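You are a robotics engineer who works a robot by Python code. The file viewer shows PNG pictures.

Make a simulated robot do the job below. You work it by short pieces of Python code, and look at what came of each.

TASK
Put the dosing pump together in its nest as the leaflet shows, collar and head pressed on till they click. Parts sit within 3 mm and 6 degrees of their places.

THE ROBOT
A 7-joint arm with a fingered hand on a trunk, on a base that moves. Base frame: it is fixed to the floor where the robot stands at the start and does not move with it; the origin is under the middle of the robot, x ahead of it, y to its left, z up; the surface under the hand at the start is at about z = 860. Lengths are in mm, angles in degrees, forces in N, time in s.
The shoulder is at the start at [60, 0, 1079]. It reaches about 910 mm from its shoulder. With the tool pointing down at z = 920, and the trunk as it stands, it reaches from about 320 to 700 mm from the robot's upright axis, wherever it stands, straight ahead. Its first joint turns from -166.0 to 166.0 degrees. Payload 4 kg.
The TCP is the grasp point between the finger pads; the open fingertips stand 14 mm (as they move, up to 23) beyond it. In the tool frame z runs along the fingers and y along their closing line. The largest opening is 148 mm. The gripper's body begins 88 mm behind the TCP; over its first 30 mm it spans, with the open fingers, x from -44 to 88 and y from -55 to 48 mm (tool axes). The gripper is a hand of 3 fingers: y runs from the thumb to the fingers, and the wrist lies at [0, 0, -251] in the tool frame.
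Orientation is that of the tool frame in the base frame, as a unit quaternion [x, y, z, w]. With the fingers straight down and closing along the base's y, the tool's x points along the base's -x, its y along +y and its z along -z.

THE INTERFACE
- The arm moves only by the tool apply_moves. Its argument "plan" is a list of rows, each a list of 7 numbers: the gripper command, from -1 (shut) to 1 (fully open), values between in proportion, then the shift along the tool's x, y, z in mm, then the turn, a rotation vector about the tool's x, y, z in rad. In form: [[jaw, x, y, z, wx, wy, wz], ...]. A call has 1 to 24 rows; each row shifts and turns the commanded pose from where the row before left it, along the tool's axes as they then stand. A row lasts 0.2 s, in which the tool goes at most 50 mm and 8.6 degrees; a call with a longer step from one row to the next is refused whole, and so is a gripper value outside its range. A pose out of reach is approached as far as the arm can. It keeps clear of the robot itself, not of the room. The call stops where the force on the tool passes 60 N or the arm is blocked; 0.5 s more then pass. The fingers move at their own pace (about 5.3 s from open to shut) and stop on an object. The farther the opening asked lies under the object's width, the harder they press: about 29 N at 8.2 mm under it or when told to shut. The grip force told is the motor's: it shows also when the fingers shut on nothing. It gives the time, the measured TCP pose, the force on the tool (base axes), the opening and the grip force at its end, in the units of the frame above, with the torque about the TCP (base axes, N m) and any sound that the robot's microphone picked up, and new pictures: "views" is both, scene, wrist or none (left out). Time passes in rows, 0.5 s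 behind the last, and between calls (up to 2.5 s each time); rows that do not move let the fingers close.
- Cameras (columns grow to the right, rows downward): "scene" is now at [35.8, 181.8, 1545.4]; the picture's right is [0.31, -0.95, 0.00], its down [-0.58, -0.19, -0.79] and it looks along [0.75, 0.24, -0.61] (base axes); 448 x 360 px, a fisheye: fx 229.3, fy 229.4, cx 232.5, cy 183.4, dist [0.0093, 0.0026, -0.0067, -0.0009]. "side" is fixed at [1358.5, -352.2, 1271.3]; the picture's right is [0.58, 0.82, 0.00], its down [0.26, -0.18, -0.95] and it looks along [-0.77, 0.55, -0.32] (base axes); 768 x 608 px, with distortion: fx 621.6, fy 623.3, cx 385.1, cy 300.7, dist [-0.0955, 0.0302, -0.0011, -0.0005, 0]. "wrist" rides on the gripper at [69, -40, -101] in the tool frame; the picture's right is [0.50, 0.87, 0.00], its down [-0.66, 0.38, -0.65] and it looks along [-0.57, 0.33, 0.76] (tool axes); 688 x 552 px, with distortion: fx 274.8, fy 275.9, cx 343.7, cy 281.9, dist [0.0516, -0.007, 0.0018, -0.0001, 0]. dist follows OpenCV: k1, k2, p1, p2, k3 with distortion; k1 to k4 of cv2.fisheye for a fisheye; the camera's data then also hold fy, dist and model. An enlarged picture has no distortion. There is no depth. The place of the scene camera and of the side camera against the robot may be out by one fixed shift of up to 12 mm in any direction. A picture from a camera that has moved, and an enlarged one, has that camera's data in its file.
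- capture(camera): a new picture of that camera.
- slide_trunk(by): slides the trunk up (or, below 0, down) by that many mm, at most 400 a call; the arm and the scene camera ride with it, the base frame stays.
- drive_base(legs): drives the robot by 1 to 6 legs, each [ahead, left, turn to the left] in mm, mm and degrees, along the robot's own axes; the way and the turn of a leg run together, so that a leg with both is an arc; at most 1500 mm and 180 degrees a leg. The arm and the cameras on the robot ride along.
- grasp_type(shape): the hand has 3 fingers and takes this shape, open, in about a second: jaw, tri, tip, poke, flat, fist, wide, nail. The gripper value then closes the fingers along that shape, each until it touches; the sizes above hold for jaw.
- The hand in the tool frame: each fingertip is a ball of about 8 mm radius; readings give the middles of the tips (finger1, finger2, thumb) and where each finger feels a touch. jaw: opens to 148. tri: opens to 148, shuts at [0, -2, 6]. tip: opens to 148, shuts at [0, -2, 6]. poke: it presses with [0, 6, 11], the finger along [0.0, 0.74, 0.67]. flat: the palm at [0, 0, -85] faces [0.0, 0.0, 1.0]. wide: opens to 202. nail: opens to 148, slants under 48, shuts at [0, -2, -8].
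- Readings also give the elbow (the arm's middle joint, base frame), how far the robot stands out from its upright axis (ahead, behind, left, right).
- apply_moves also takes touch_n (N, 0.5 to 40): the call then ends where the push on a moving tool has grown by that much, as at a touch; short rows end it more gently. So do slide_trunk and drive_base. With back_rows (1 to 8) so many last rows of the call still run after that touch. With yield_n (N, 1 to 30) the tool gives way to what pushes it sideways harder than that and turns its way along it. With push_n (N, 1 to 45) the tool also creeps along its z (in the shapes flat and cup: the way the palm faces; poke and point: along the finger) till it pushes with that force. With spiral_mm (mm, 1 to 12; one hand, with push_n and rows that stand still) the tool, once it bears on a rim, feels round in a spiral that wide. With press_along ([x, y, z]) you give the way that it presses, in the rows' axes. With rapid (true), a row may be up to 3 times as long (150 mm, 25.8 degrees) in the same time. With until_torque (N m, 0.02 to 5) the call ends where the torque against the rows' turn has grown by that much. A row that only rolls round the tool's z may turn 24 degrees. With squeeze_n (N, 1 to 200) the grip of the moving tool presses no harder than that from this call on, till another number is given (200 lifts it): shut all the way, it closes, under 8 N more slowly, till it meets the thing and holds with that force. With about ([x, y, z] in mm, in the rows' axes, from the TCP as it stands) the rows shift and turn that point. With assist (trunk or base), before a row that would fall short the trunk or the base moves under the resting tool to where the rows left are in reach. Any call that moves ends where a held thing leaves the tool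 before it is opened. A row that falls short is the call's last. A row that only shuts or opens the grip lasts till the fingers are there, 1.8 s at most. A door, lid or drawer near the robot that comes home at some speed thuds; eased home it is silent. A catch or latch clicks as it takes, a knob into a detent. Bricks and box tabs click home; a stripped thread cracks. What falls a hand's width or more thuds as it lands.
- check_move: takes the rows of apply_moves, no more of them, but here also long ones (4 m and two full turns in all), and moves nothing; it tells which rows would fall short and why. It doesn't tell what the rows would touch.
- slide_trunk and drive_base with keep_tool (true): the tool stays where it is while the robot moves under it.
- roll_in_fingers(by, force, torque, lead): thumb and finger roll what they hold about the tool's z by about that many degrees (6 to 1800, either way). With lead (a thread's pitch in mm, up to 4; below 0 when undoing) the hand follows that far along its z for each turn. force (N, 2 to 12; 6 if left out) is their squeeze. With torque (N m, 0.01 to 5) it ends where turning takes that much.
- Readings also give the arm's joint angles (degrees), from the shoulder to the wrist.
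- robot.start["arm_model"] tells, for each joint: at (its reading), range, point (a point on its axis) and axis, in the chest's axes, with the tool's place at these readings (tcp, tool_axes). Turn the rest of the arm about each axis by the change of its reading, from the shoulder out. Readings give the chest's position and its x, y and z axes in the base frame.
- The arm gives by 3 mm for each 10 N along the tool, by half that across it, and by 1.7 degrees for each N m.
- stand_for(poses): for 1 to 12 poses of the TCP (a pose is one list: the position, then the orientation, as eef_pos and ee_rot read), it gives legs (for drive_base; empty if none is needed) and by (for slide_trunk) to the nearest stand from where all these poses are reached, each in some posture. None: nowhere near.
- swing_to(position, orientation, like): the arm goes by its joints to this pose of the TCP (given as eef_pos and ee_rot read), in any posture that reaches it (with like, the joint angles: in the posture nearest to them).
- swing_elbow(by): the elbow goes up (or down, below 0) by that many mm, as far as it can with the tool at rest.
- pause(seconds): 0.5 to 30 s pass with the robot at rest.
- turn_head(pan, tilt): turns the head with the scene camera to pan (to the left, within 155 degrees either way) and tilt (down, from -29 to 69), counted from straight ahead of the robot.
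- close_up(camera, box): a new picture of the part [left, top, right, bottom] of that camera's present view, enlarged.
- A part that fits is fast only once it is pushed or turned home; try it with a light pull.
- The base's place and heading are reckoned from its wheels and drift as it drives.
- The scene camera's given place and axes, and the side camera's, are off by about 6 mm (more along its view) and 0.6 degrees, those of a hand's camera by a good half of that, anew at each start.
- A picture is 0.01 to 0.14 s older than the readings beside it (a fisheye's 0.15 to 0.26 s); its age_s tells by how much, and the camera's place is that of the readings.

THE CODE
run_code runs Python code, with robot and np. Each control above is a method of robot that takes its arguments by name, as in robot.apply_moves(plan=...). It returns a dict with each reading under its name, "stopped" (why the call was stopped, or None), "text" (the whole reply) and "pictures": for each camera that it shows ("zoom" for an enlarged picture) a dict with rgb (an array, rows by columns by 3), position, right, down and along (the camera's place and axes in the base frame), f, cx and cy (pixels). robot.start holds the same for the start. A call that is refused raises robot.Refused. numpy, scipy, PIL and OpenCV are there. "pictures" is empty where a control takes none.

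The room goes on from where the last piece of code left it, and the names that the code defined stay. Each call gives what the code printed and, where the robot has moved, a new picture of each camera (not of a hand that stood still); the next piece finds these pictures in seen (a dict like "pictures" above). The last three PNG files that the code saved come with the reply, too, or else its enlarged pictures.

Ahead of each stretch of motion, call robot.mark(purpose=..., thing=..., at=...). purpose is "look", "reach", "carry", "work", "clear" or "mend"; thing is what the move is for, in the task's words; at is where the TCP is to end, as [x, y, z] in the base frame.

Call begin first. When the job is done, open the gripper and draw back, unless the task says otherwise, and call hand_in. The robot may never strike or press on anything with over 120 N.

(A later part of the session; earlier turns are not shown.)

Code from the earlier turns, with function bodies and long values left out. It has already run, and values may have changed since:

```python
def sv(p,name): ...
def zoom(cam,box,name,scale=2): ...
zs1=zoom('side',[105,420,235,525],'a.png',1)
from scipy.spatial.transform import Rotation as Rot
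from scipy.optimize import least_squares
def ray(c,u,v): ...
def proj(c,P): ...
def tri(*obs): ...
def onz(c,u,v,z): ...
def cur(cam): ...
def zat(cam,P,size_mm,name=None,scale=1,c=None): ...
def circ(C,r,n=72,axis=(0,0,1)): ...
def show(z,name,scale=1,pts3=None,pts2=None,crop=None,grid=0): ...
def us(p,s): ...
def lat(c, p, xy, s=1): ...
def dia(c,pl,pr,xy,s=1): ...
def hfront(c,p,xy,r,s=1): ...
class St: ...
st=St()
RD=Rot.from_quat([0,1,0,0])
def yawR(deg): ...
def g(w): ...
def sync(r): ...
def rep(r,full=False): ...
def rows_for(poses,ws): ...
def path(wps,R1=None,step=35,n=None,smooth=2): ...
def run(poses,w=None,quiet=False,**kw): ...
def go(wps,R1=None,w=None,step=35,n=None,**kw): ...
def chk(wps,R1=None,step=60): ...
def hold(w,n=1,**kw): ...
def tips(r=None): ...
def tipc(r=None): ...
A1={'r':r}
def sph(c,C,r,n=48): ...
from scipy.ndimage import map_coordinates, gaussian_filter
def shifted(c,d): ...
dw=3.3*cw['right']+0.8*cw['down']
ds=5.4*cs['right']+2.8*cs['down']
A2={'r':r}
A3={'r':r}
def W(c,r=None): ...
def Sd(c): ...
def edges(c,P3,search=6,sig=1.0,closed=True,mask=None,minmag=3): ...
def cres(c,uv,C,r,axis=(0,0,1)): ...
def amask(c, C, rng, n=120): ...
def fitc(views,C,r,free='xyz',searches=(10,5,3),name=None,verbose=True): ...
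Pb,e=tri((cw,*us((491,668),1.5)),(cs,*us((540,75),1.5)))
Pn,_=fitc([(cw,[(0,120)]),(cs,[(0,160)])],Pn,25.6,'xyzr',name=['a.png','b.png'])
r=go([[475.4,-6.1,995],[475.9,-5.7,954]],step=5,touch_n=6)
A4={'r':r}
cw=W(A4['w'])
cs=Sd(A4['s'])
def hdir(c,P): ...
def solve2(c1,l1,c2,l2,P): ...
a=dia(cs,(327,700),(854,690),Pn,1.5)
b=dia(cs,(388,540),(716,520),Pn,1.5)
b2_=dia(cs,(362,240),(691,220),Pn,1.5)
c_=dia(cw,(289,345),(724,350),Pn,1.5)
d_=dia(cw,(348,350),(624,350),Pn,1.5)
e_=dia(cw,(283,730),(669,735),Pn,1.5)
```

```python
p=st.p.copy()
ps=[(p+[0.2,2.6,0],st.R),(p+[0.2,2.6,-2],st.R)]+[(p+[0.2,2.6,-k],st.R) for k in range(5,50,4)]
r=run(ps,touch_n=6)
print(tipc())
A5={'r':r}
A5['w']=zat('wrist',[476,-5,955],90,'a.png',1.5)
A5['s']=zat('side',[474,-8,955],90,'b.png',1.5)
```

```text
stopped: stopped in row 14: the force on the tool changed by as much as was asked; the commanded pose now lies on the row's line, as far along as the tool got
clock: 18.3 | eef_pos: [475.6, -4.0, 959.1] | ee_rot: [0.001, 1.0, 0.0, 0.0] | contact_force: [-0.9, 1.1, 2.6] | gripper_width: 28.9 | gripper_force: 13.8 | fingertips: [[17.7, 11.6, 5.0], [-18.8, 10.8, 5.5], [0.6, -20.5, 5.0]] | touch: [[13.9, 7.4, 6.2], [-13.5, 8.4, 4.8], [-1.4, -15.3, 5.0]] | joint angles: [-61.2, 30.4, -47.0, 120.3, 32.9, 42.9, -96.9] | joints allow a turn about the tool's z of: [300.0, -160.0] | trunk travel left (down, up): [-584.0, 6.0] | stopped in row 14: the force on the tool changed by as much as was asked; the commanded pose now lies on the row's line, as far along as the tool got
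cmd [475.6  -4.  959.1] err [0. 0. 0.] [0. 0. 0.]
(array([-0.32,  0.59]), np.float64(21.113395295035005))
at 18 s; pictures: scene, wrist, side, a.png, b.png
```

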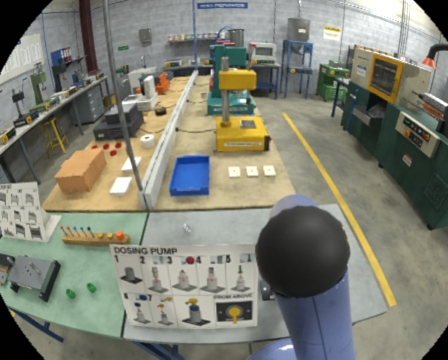

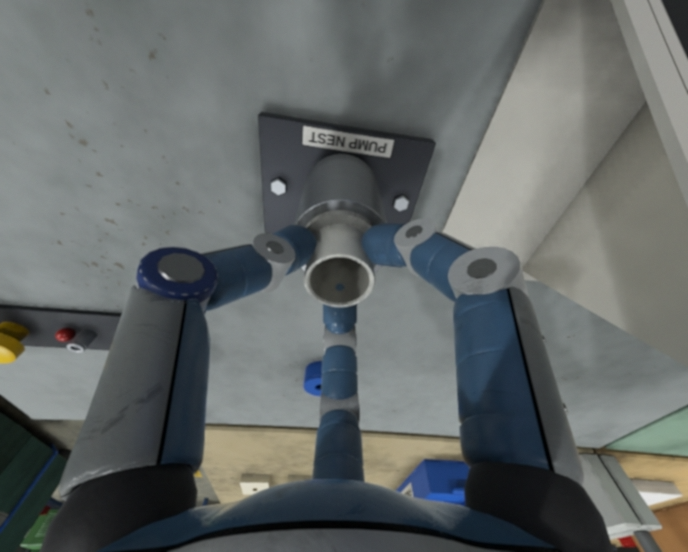

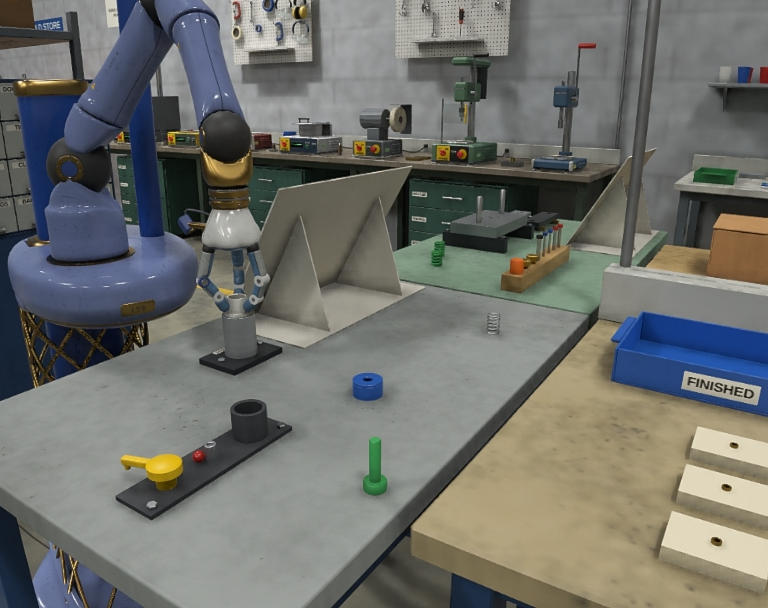

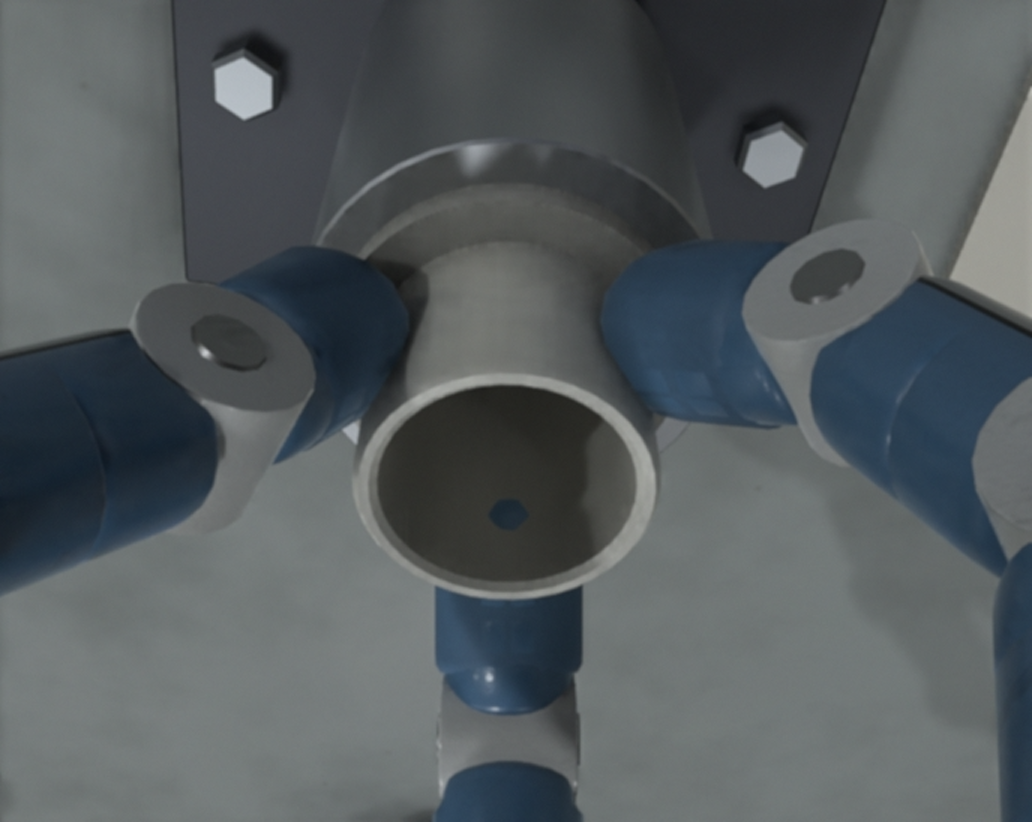

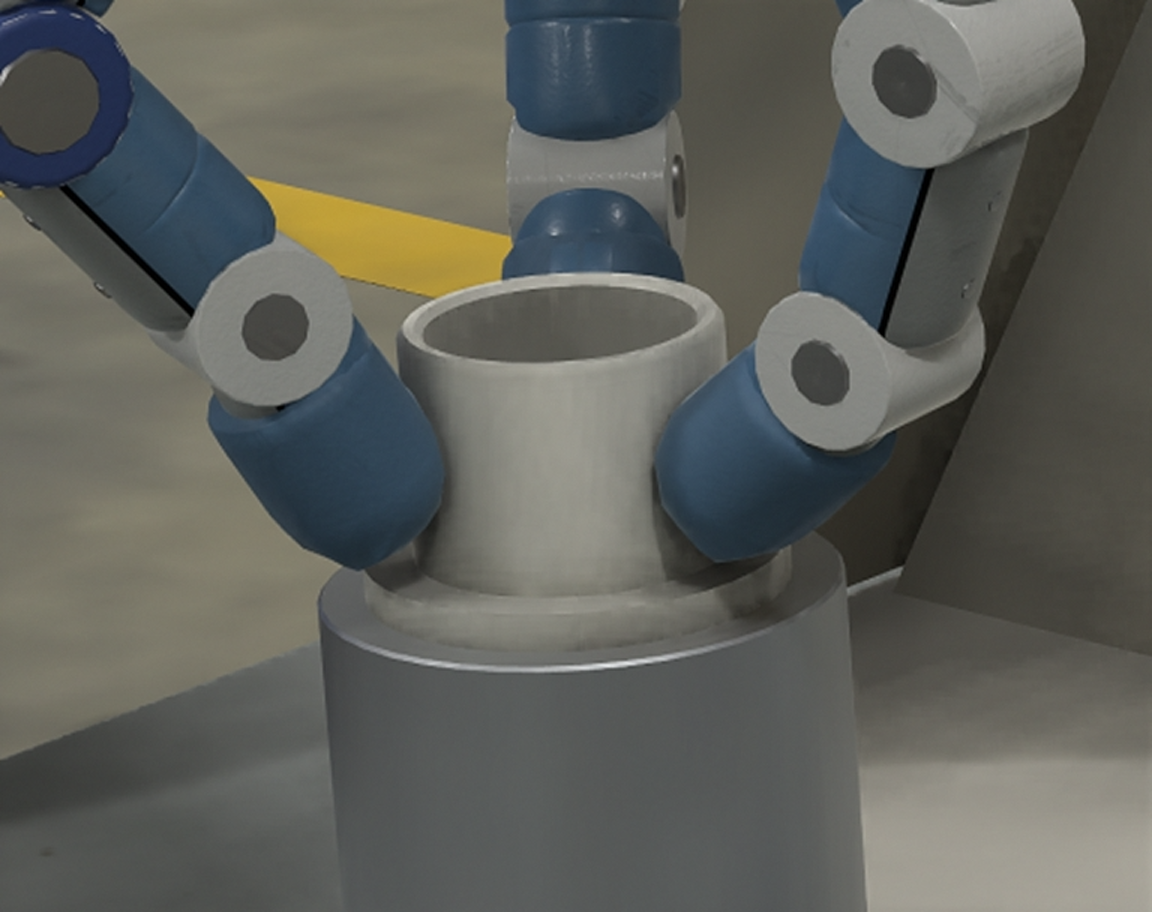

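```python
def cmdpos():
    # commanded position estimated from check_move's rounded fingertips (no motion)
    import re,json
    T=np.array(st.r['fingertips']); out=[]
    for k in np.arange(0,1,.25):
        t=robot.check_move(plan=[[g(st.w),float(k),float(k),float(k),0,0,0]])['text']
        F=np.array(json.loads(t[t.rindex('[['):t.rindex(']]')+2]))
        out.append((F-st.R.apply(T+k)).mean(0))
    return np.mean(out,0)
ball,e=tri((W(A1['w_ball']),*us((458,386),1.5)),(Sd(A1['s_ball']),*us((469,497),1.5)));print('ball',ball,e)
post,e=tri((W(A1['w_ball']),*us((609,538),1.5)),(Sd(A1['s_ball']),*us((699,240),1.5)));print('post',post,e)
head,e=tri((W(A1['w_head']),*us((572,548),1.5)),(Sd(zs1),355,248));print('head',head,e)
st.p=cmdpos(); st.R=RD; print('cmd',st.p)
robot.mark(purpose='clear',thing='pump body',at=[476,-4,1000])
r=hold(42,1,squeeze_n=6)
psi=-6.5; bis=np.array([np.cos(np.radians(90+psi)),np.sin(np.radians(90+psi)),0])
O=post-19*bis; O[2]=908; print(O)
robot.mark(purpose='reach',thing='ball',at=[float(O[0]),float(O[1]),883])
ps=path([st.p+[0,0,50],[O[0]-20,O[1]+10,985],[O[0],O[1],950],O],yawR(psi),step=35)
r=run(ps,[42]*2+[26]*(len(ps)-2))
print(tipc())
A6={'r':r}
A6['w']=zat('wrist',ball+[0,0,12],80,'a.png',1.5)
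A6['s']=zat('side',ball+[0,-8,20],80,'b.png',1.5)
```

```text
ball [ 741.25 -169.97  875.43] [0.2, 0.2]
post [ 741.18 -155.2   887.14] [0.2, 0.2]
head [ 764.5  -215.45  895.54] [0.7, 0.7]
cmd [476.04  -4.84 959.12]
clock: 19.5 | eef_pos: [475.5, -4.8, 959.0] | ee_rot: [0.0, 1.0, 0.0, 0.0] | contact_force: [-0.4, -0.4, 0.0] | mean force: [0.15, 0.57, 0.76] | gripper_width: 42.9 | gripper_force: 0.0 | fingertips: [[24.7, 14.5, 6.6], [-24.9, 15.2, 5.7], [0.0, -27.7, 5.1]] | joint angles: [-61.0, 30.4, -46.9, 120.3, 33.0, 42.8, -97.1] | joints allow a turn about the tool's z of: [300.0, -160.0] | trunk travel left (down, up): [-584.0, 6.0]
cmd [476.04  -4.84 959.12] err [-0.54  0.04 -0.12] [0. 0. 0.]
[ 739.03 -174.08  908.  ]
clock: 22.5 | eef_pos: [740.0, -174.7, 907.0] | ee_rot: [0.057, 0.998, 0.001, -0.002] | contact_force: [0.2, 0.7, -0.6] | gripper_width: 24.8 | gripper_force: 0.1 | fingertips: [[17.6, 10.5, 6.4], [-18.2, 10.5, 5.4], [-0.2, -20.8, 6.0]] | joint angles: [-13.9, 69.0, -40.5, 52.4, 40.4, 70.2, -102.9] | joints allow a turn about the tool's z of: [280.0, -90.0] | trunk travel left (down, up): [-584.0, 6.0]
cmd [ 739.03 -174.08  908.  ] err [ 0.97 -0.62 -1.  ] [ 0.13  0.22 -0.04]
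(array([-0.3 , -0.03]), np.float64(20.76845161378766))
at 23 s; pictures: scene, wrist, side, a.png, b.png
```

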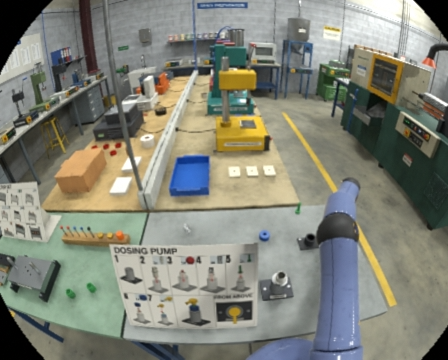

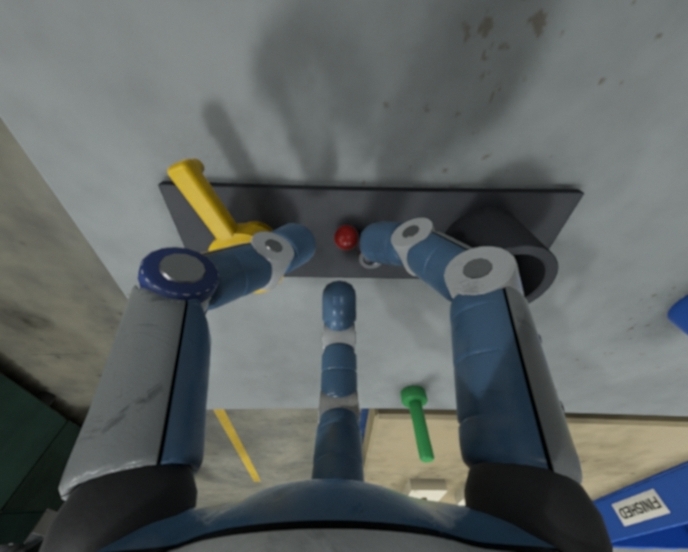

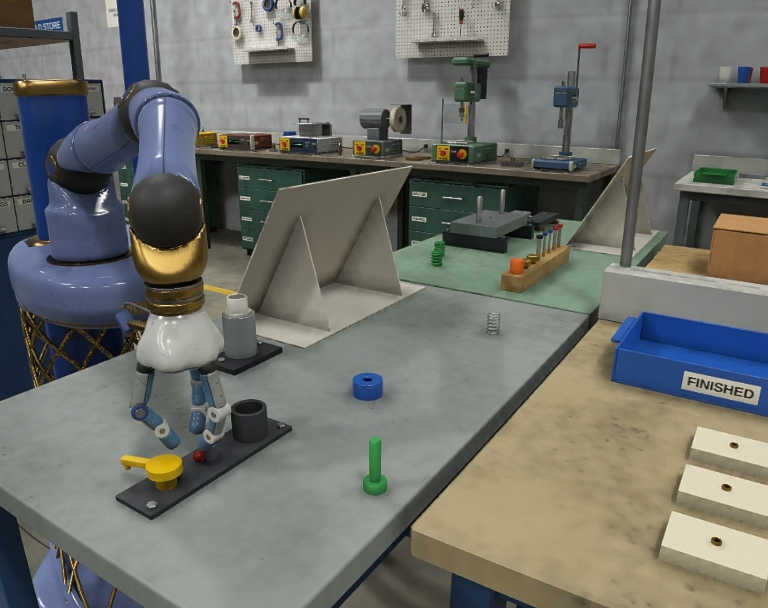

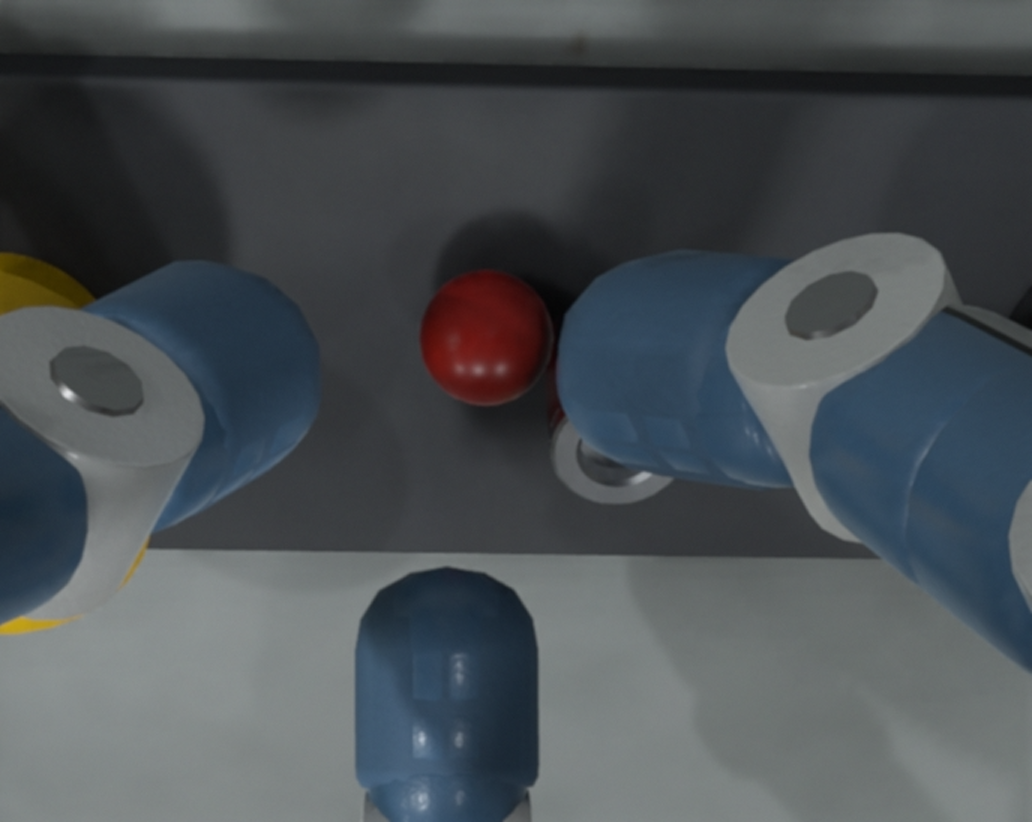

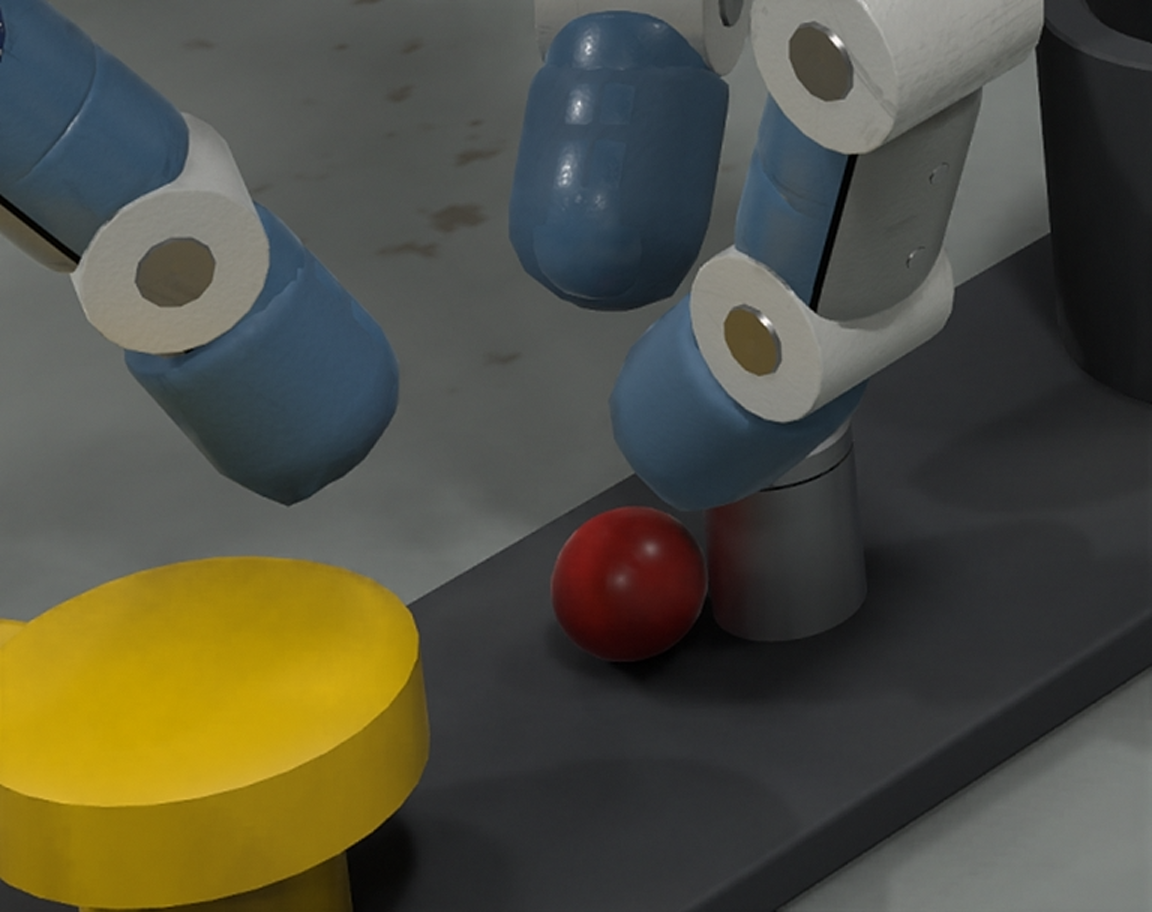

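```python
cw=W(A6['w']);cs=Sd(A6['s'])
b_,e=tri((cw,*us((486.5,337.5),1.5)),(cs,*us((629.5,584),1.5)));print(b_,e)
print('post',onz(cw,*us((614,453),1.5),887.1))
T=tips()
show(cw,'a.png',1.5,pts3=[sph(cw,t,8) for t in T]+[T,sph(cw,ball,6.8),circ(post,7.2),circ(head,19)])
show(cs,'b.png',1.5,pts3=[sph(cs,t,8) for t in T]+[T,sph(cs,ball,6.8),circ(post,7.2),circ(head,19)])
Rm=Rot.from_quat(r['ee_rot'])
for nm,P in (('ball',ball),('post',post),('head',head)):
    q=Rm.inv().apply(P-r['eef_pos']); print(nm,q,'off finger planes',[round(float(np.cross(d,q[:2])),1) for d in ([.866,.5],[-.866,.5],[0,-1])])
for A in (A1,A2,A3,A4,A5,A6): print(Rot.from_quat(A['r']['ee_rot']).inv().apply(A['w']['position']-A['r']['eef_pos']))
```

```text
[ 741.14 -169.54  875.4 ] [0.2, 0.2]
post [ 741.95 -155.03  887.1 ]
ball [-0.84  4.78 31.58] off finger planes [4.6, -3.7, -0.8]
post [ 0.96 19.47 19.9 ] off finger planes [16.4, -17.3, 1.0]
head [-29.03 -37.71  11.28] off finger planes [-18.1, 47.2, -29.0]
[ 69.6  -40.5  -99.46]
[ 70.7 -39.6 -99.7]
[  69.32  -40.04 -101.9 ]
[  66.42  -38.53 -101.6 ]
[  68.32  -39.64 -101.  ]
[  68.46  -40.23 -100.59]
at 23 s; pictures: a.png, b.png
```

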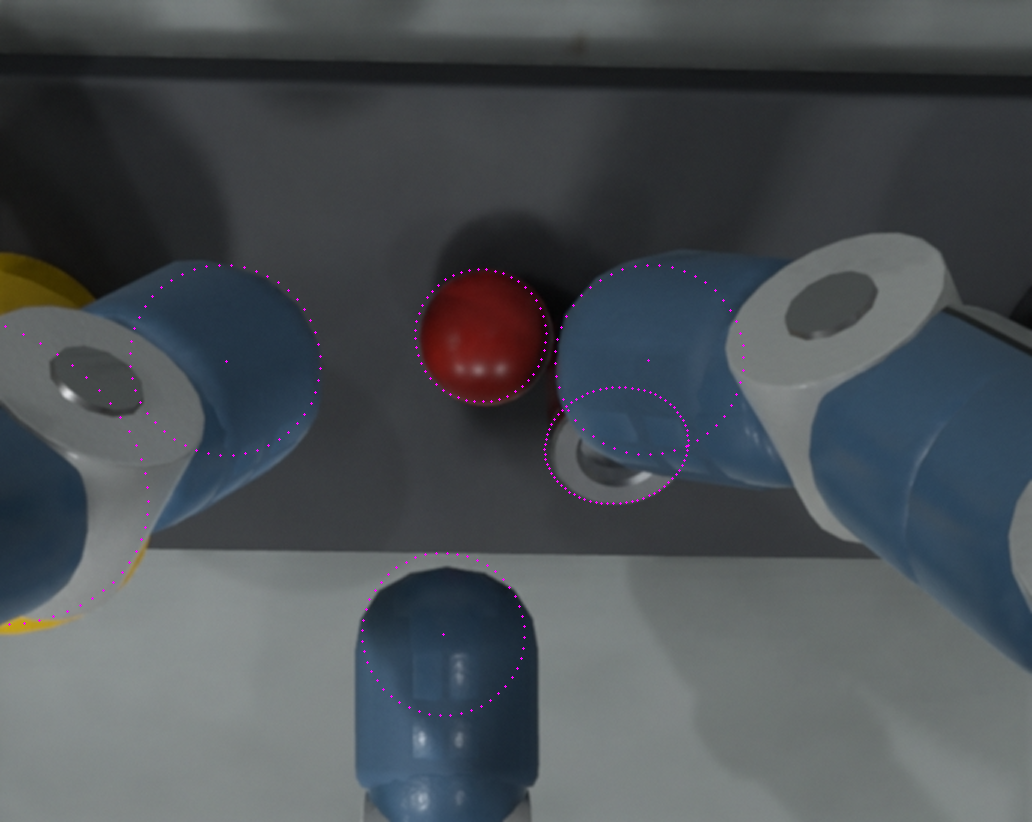

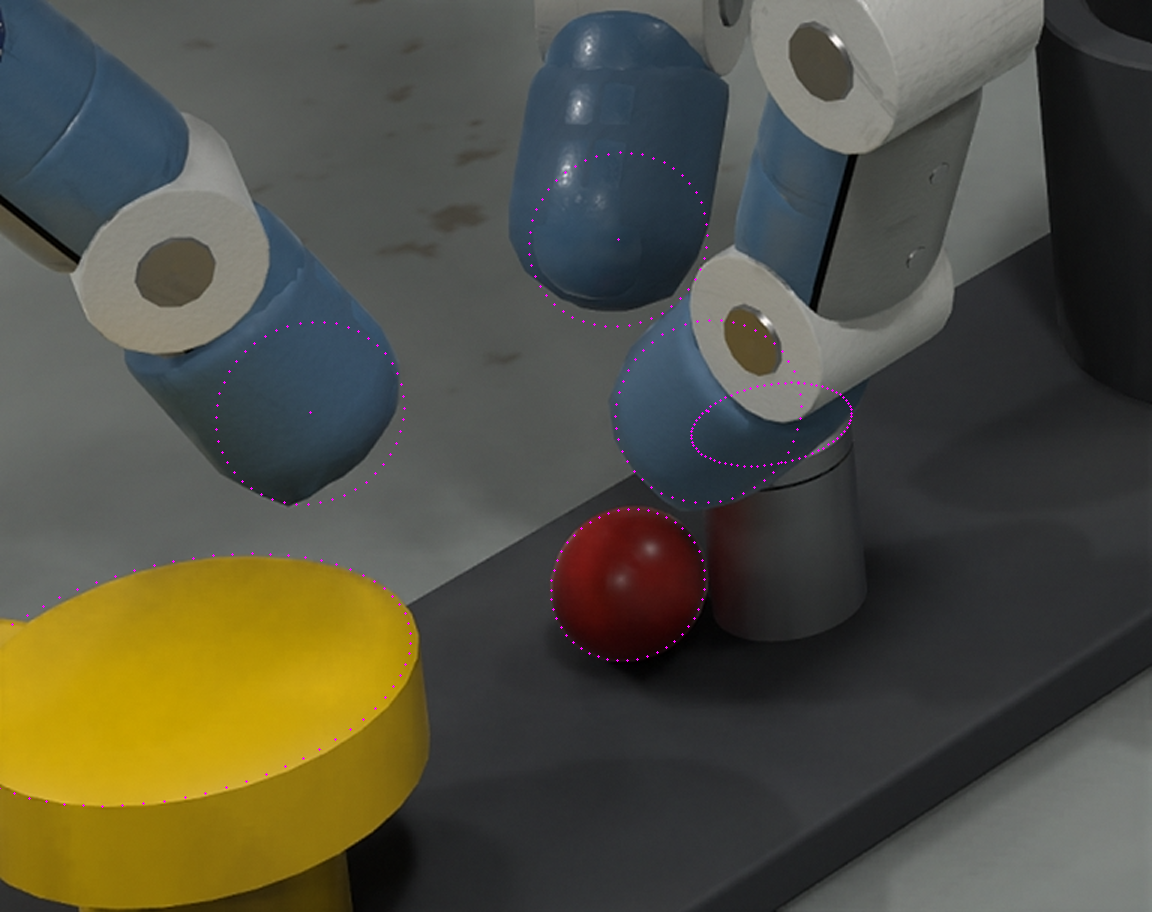

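```python
p=st.p+[-0.6,0.1,0]
ps=[(np.array([p[0],p[1],z]),st.R) for z in (903,898,893,889,886.5,885,884,883,882)]
r=run(ps,touch_n=2)
A7={'r':r}
A7['w']=zat('wrist',ball+[0,0,5],70,'a.png',1.5)
A7['s']=zat('side',ball+[-3,-8,14],70,'b.png',1.5)
```

```text
clock: 24.6 | eef_pos: [738.8, -173.8, 882.4] | ee_rot: [0.057, 0.998, 0.001, -0.001] | contact_force: [0.2, 0.6, -0.4] | gripper_width: 24.8 | gripper_force: 0.1 | fingertips: [[17.6, 10.5, 6.4], [-18.2, 10.5, 5.4], [-0.2, -20.8, 6.0]] | joint angles: [-13.9, 70.7, -39.3, 53.4, 40.7, 67.3, -103.2] | joints allow a turn about the tool's z of: [280.0, -100.0] | trunk travel left (down, up): [-584.0, 6.0]
cmd [ 738.43 -173.98  882.  ] err [0.37 0.18 0.4 ] [ 0.12  0.11 -0.04]
at 25 s; pictures: scene, wrist, side, a.png, b.png
```

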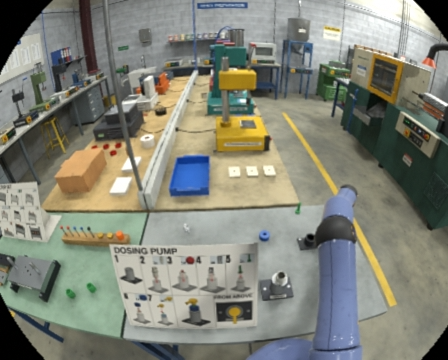

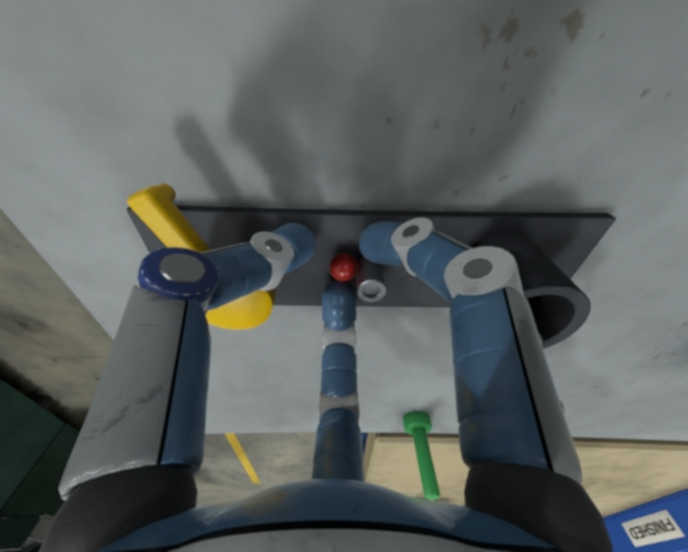

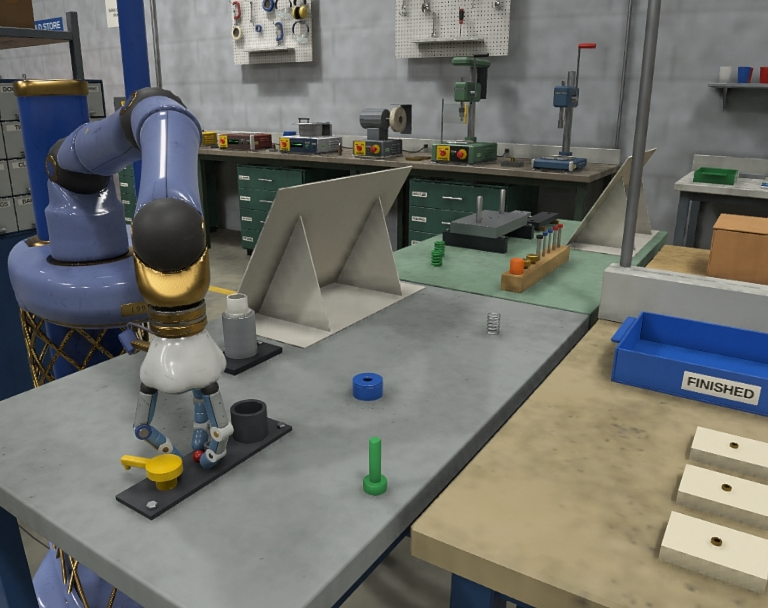

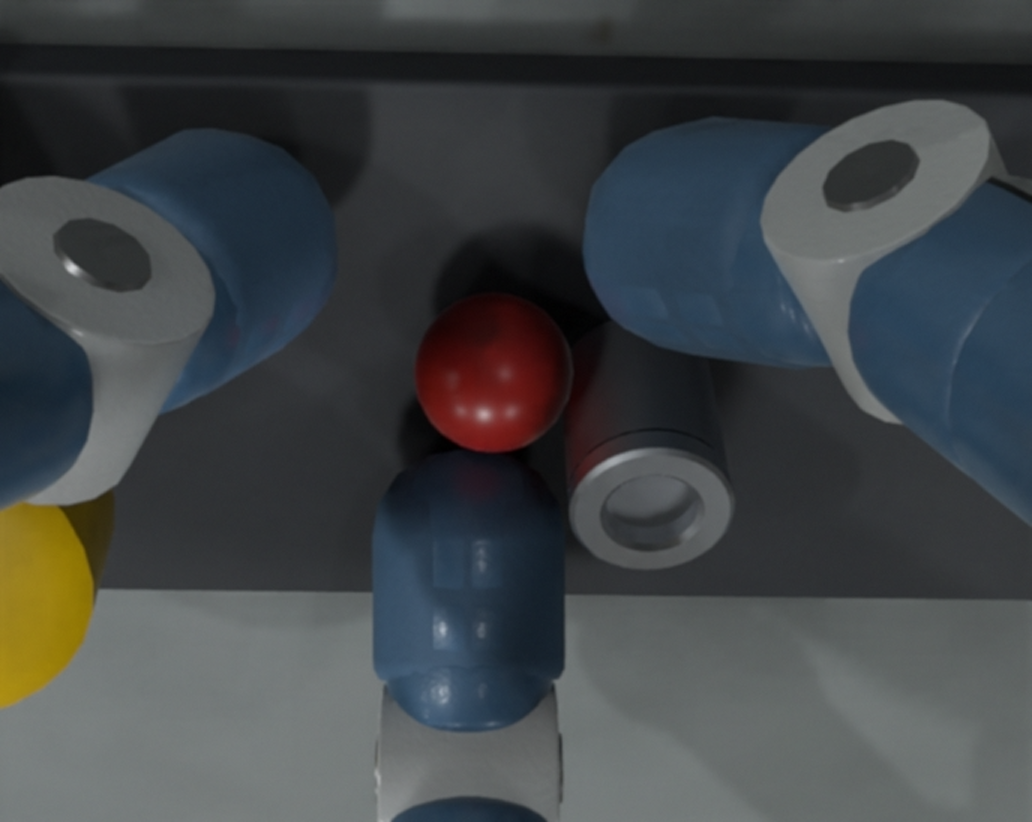

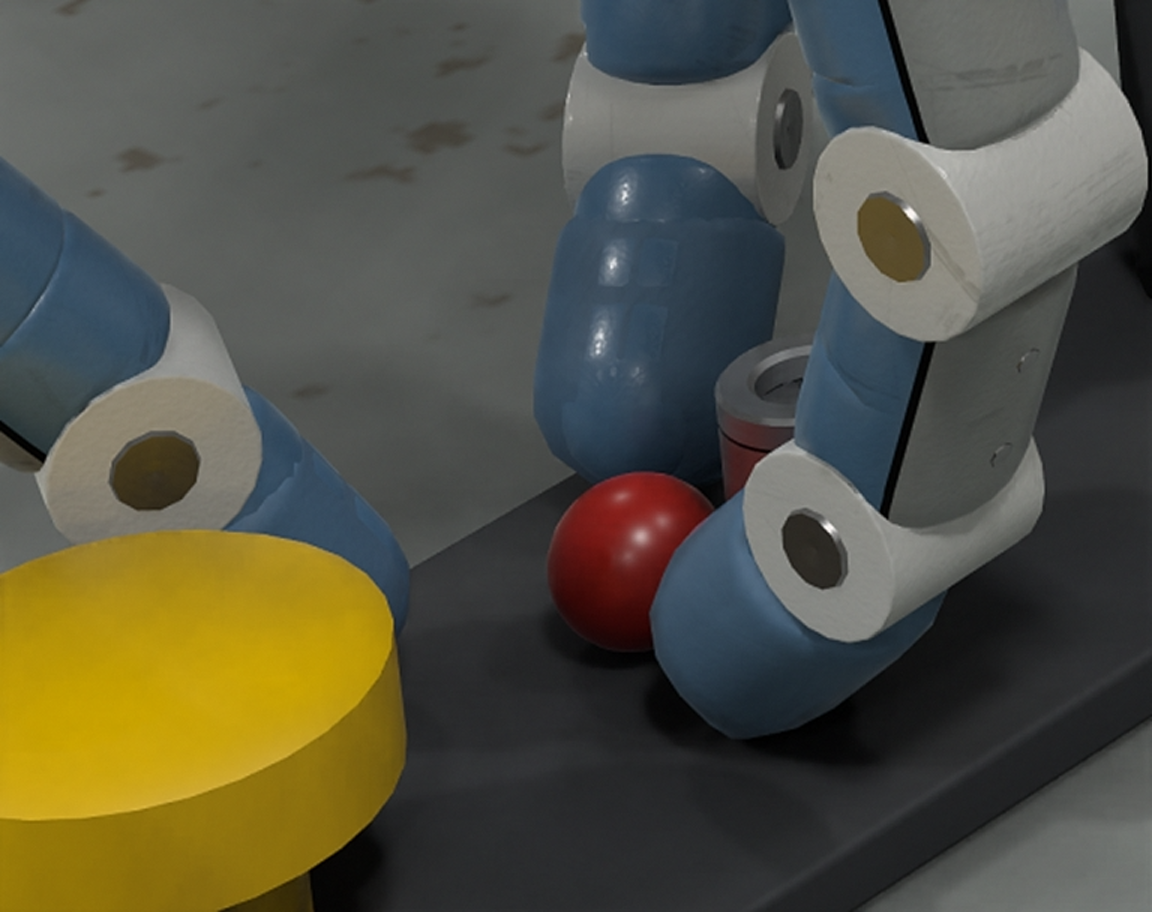

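```python
r=hold(0,2,squeeze_n=6)
print(tipc())
A8={'r':r}
A8['w']=zat('wrist',ball+[0,0,5],70,'a.png',1.5)
A8['s']=zat('side',ball+[-3,-8,14],70,'b.png',1.5)
```

```text
clock: 26.1 | eef_pos: [738.8, -173.6, 882.6] | ee_rot: [0.057, 0.998, 0.001, -0.001] | contact_force: [0.5, 0.2, 1.1] | mean force: [-0.02, 0.21, 0.64] | gripper_width: 6.6 | gripper_force: 5.8 | fingertips: [[10.6, 6.2, 7.4], [-12.2, 5.5, 6.9], [-0.1, -10.6, 5.9]] | touch: [[6.2, 4.2, 8.4], [-6.3, 4.1, 8.1], [0.7, -4.8, 7.5]] | joint angles: [-13.9, 70.6, -39.3, 53.4, 40.7, 67.3, -103.2] | joints allow a turn about the tool's z of: [280.0, -100.0] | trunk travel left (down, up): [-584.0, 6.0]
cmd [ 738.43 -173.98  882.  ] err [0.37 0.38 0.6 ] [ 0.12  0.11 -0.04]
(array([-0.67,  1.57]), np.float64(12.18284931447609))
at 26 s; pictures: scene, wrist, side, a.png, b.png
```

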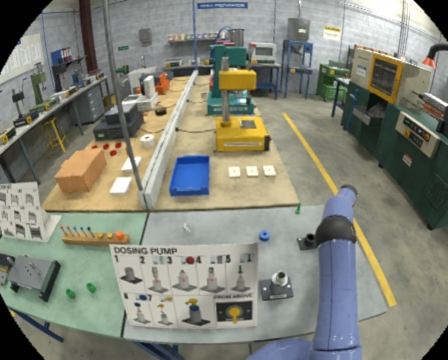

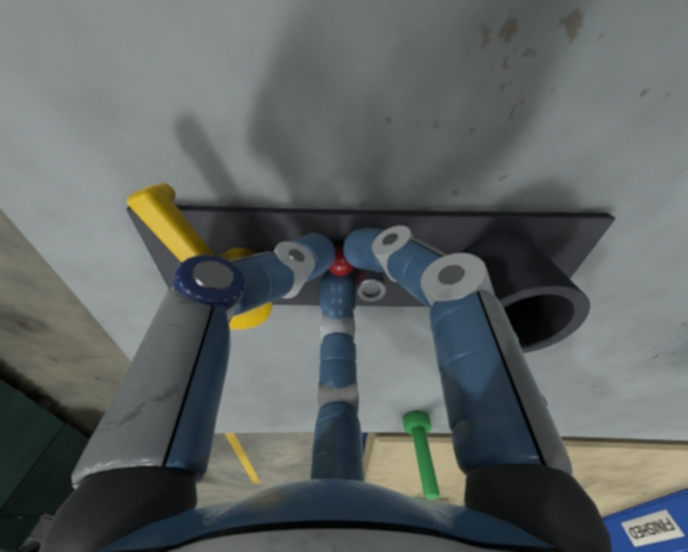

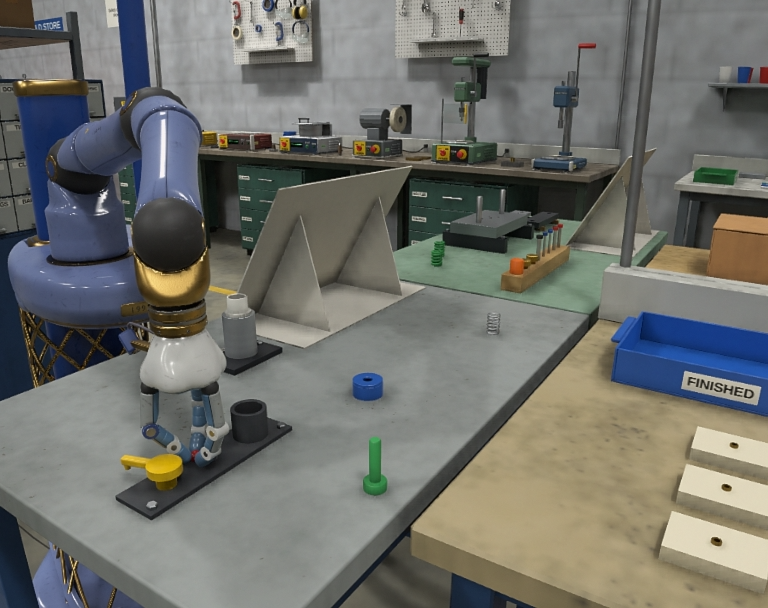

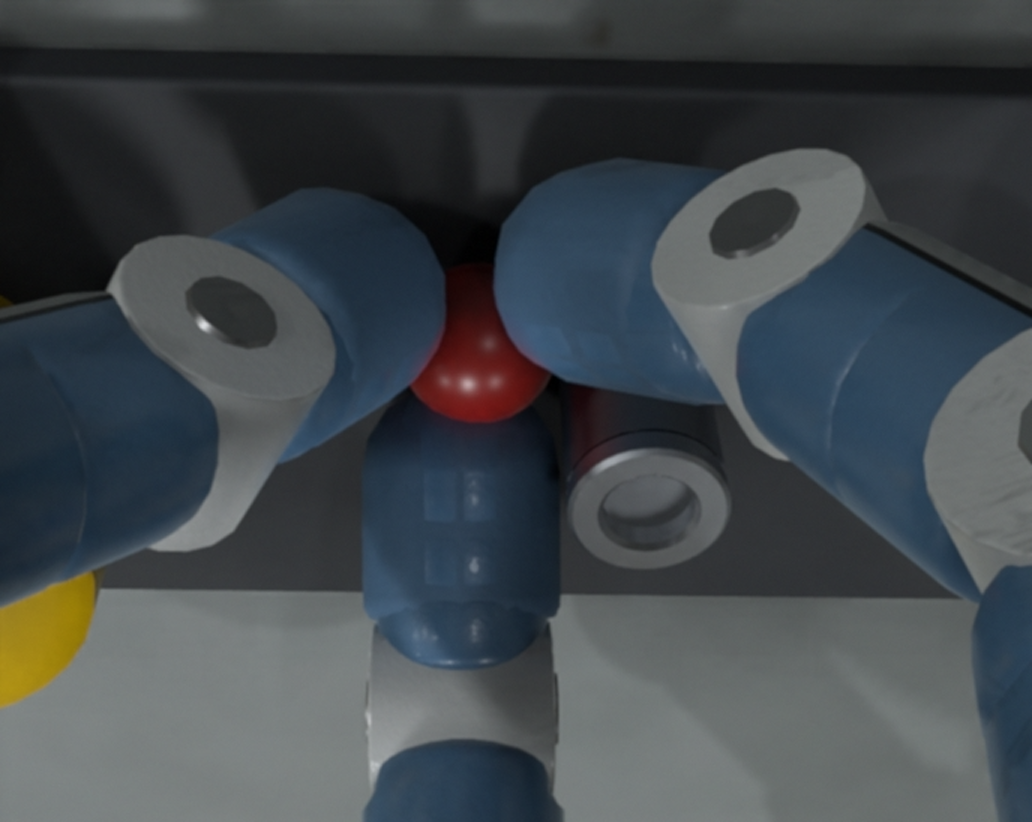

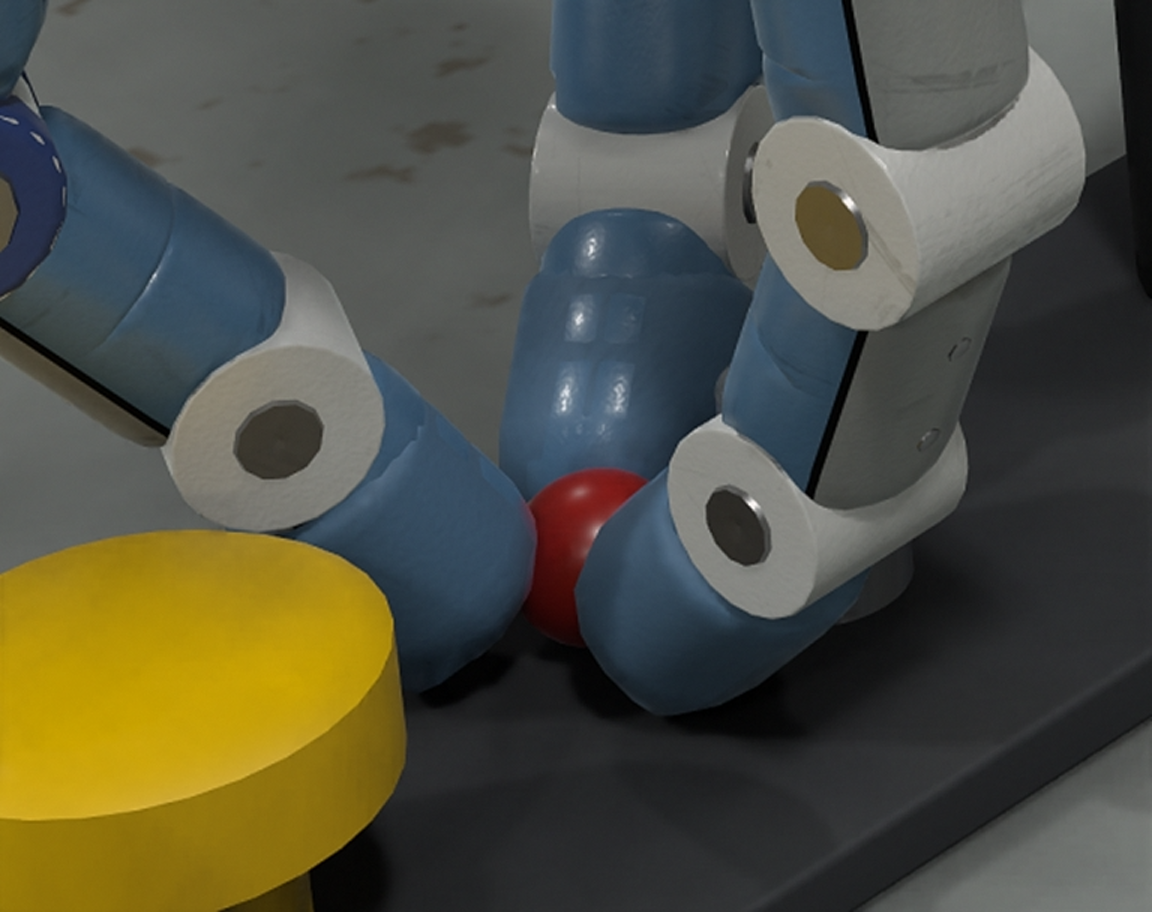

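```python
def lift_then(ks,wps,R1=None,step=35,n=None):
    ps=[(st.p+np.array([0,0,k] if np.isscalar(k) else k,float),st.R) for k in ks]
    p0=st.p.copy(); st.p=ps[-1][0]
    try: ps+=path(wps,R1,step=step,n=n)
    finally: st.p=p0
    return ps
robot.mark(purpose='carry',thing='ball',at=[475.8,-5.9,984])
ps=lift_then((4,11,22),[[st.p[0],st.p[1],950],[680,-136,1005],[475.8,-5.9,1015],[475.8,-5.9,984]])
r=run(ps)
A9={'r':r}
A9['w']=zat('wrist',[476,-5,970],70,'a.png',1.5)
A9['s']=zat('side',[474,-8,975],70,'b.png',1.5)
```

```text
clock: 29.8 | eef_pos: [474.7, -5.9, 981.1] | ee_rot: [0.058, 0.998, 0.0, -0.001] | contact_force: [0.3, 0.2, -0.1] | gripper_width: 6.7 | gripper_force: 5.7 | fingertips: [[10.6, 6.2, 7.4], [-11.3, 6.0, 7.1], [-0.1, -10.6, 5.9]] | touch: [[6.4, 4.0, 7.9], [-6.0, 2.9, 8.6], [-0.2, -4.4, 6.6]] | joint angles: [-64.5, 28.4, -51.4, 119.6, 31.1, 46.2, -89.4] | joints allow a turn about the tool's z of: [290.0, -170.0] | trunk travel left (down, up): [-584.0, 6.0]
cmd [475.8  -5.9 984. ] err [-1.1  0.  -2.9] [ 0.01  0.11 -0.15]
at 30 s; pictures: scene, wrist, side, a.png, b.png
```

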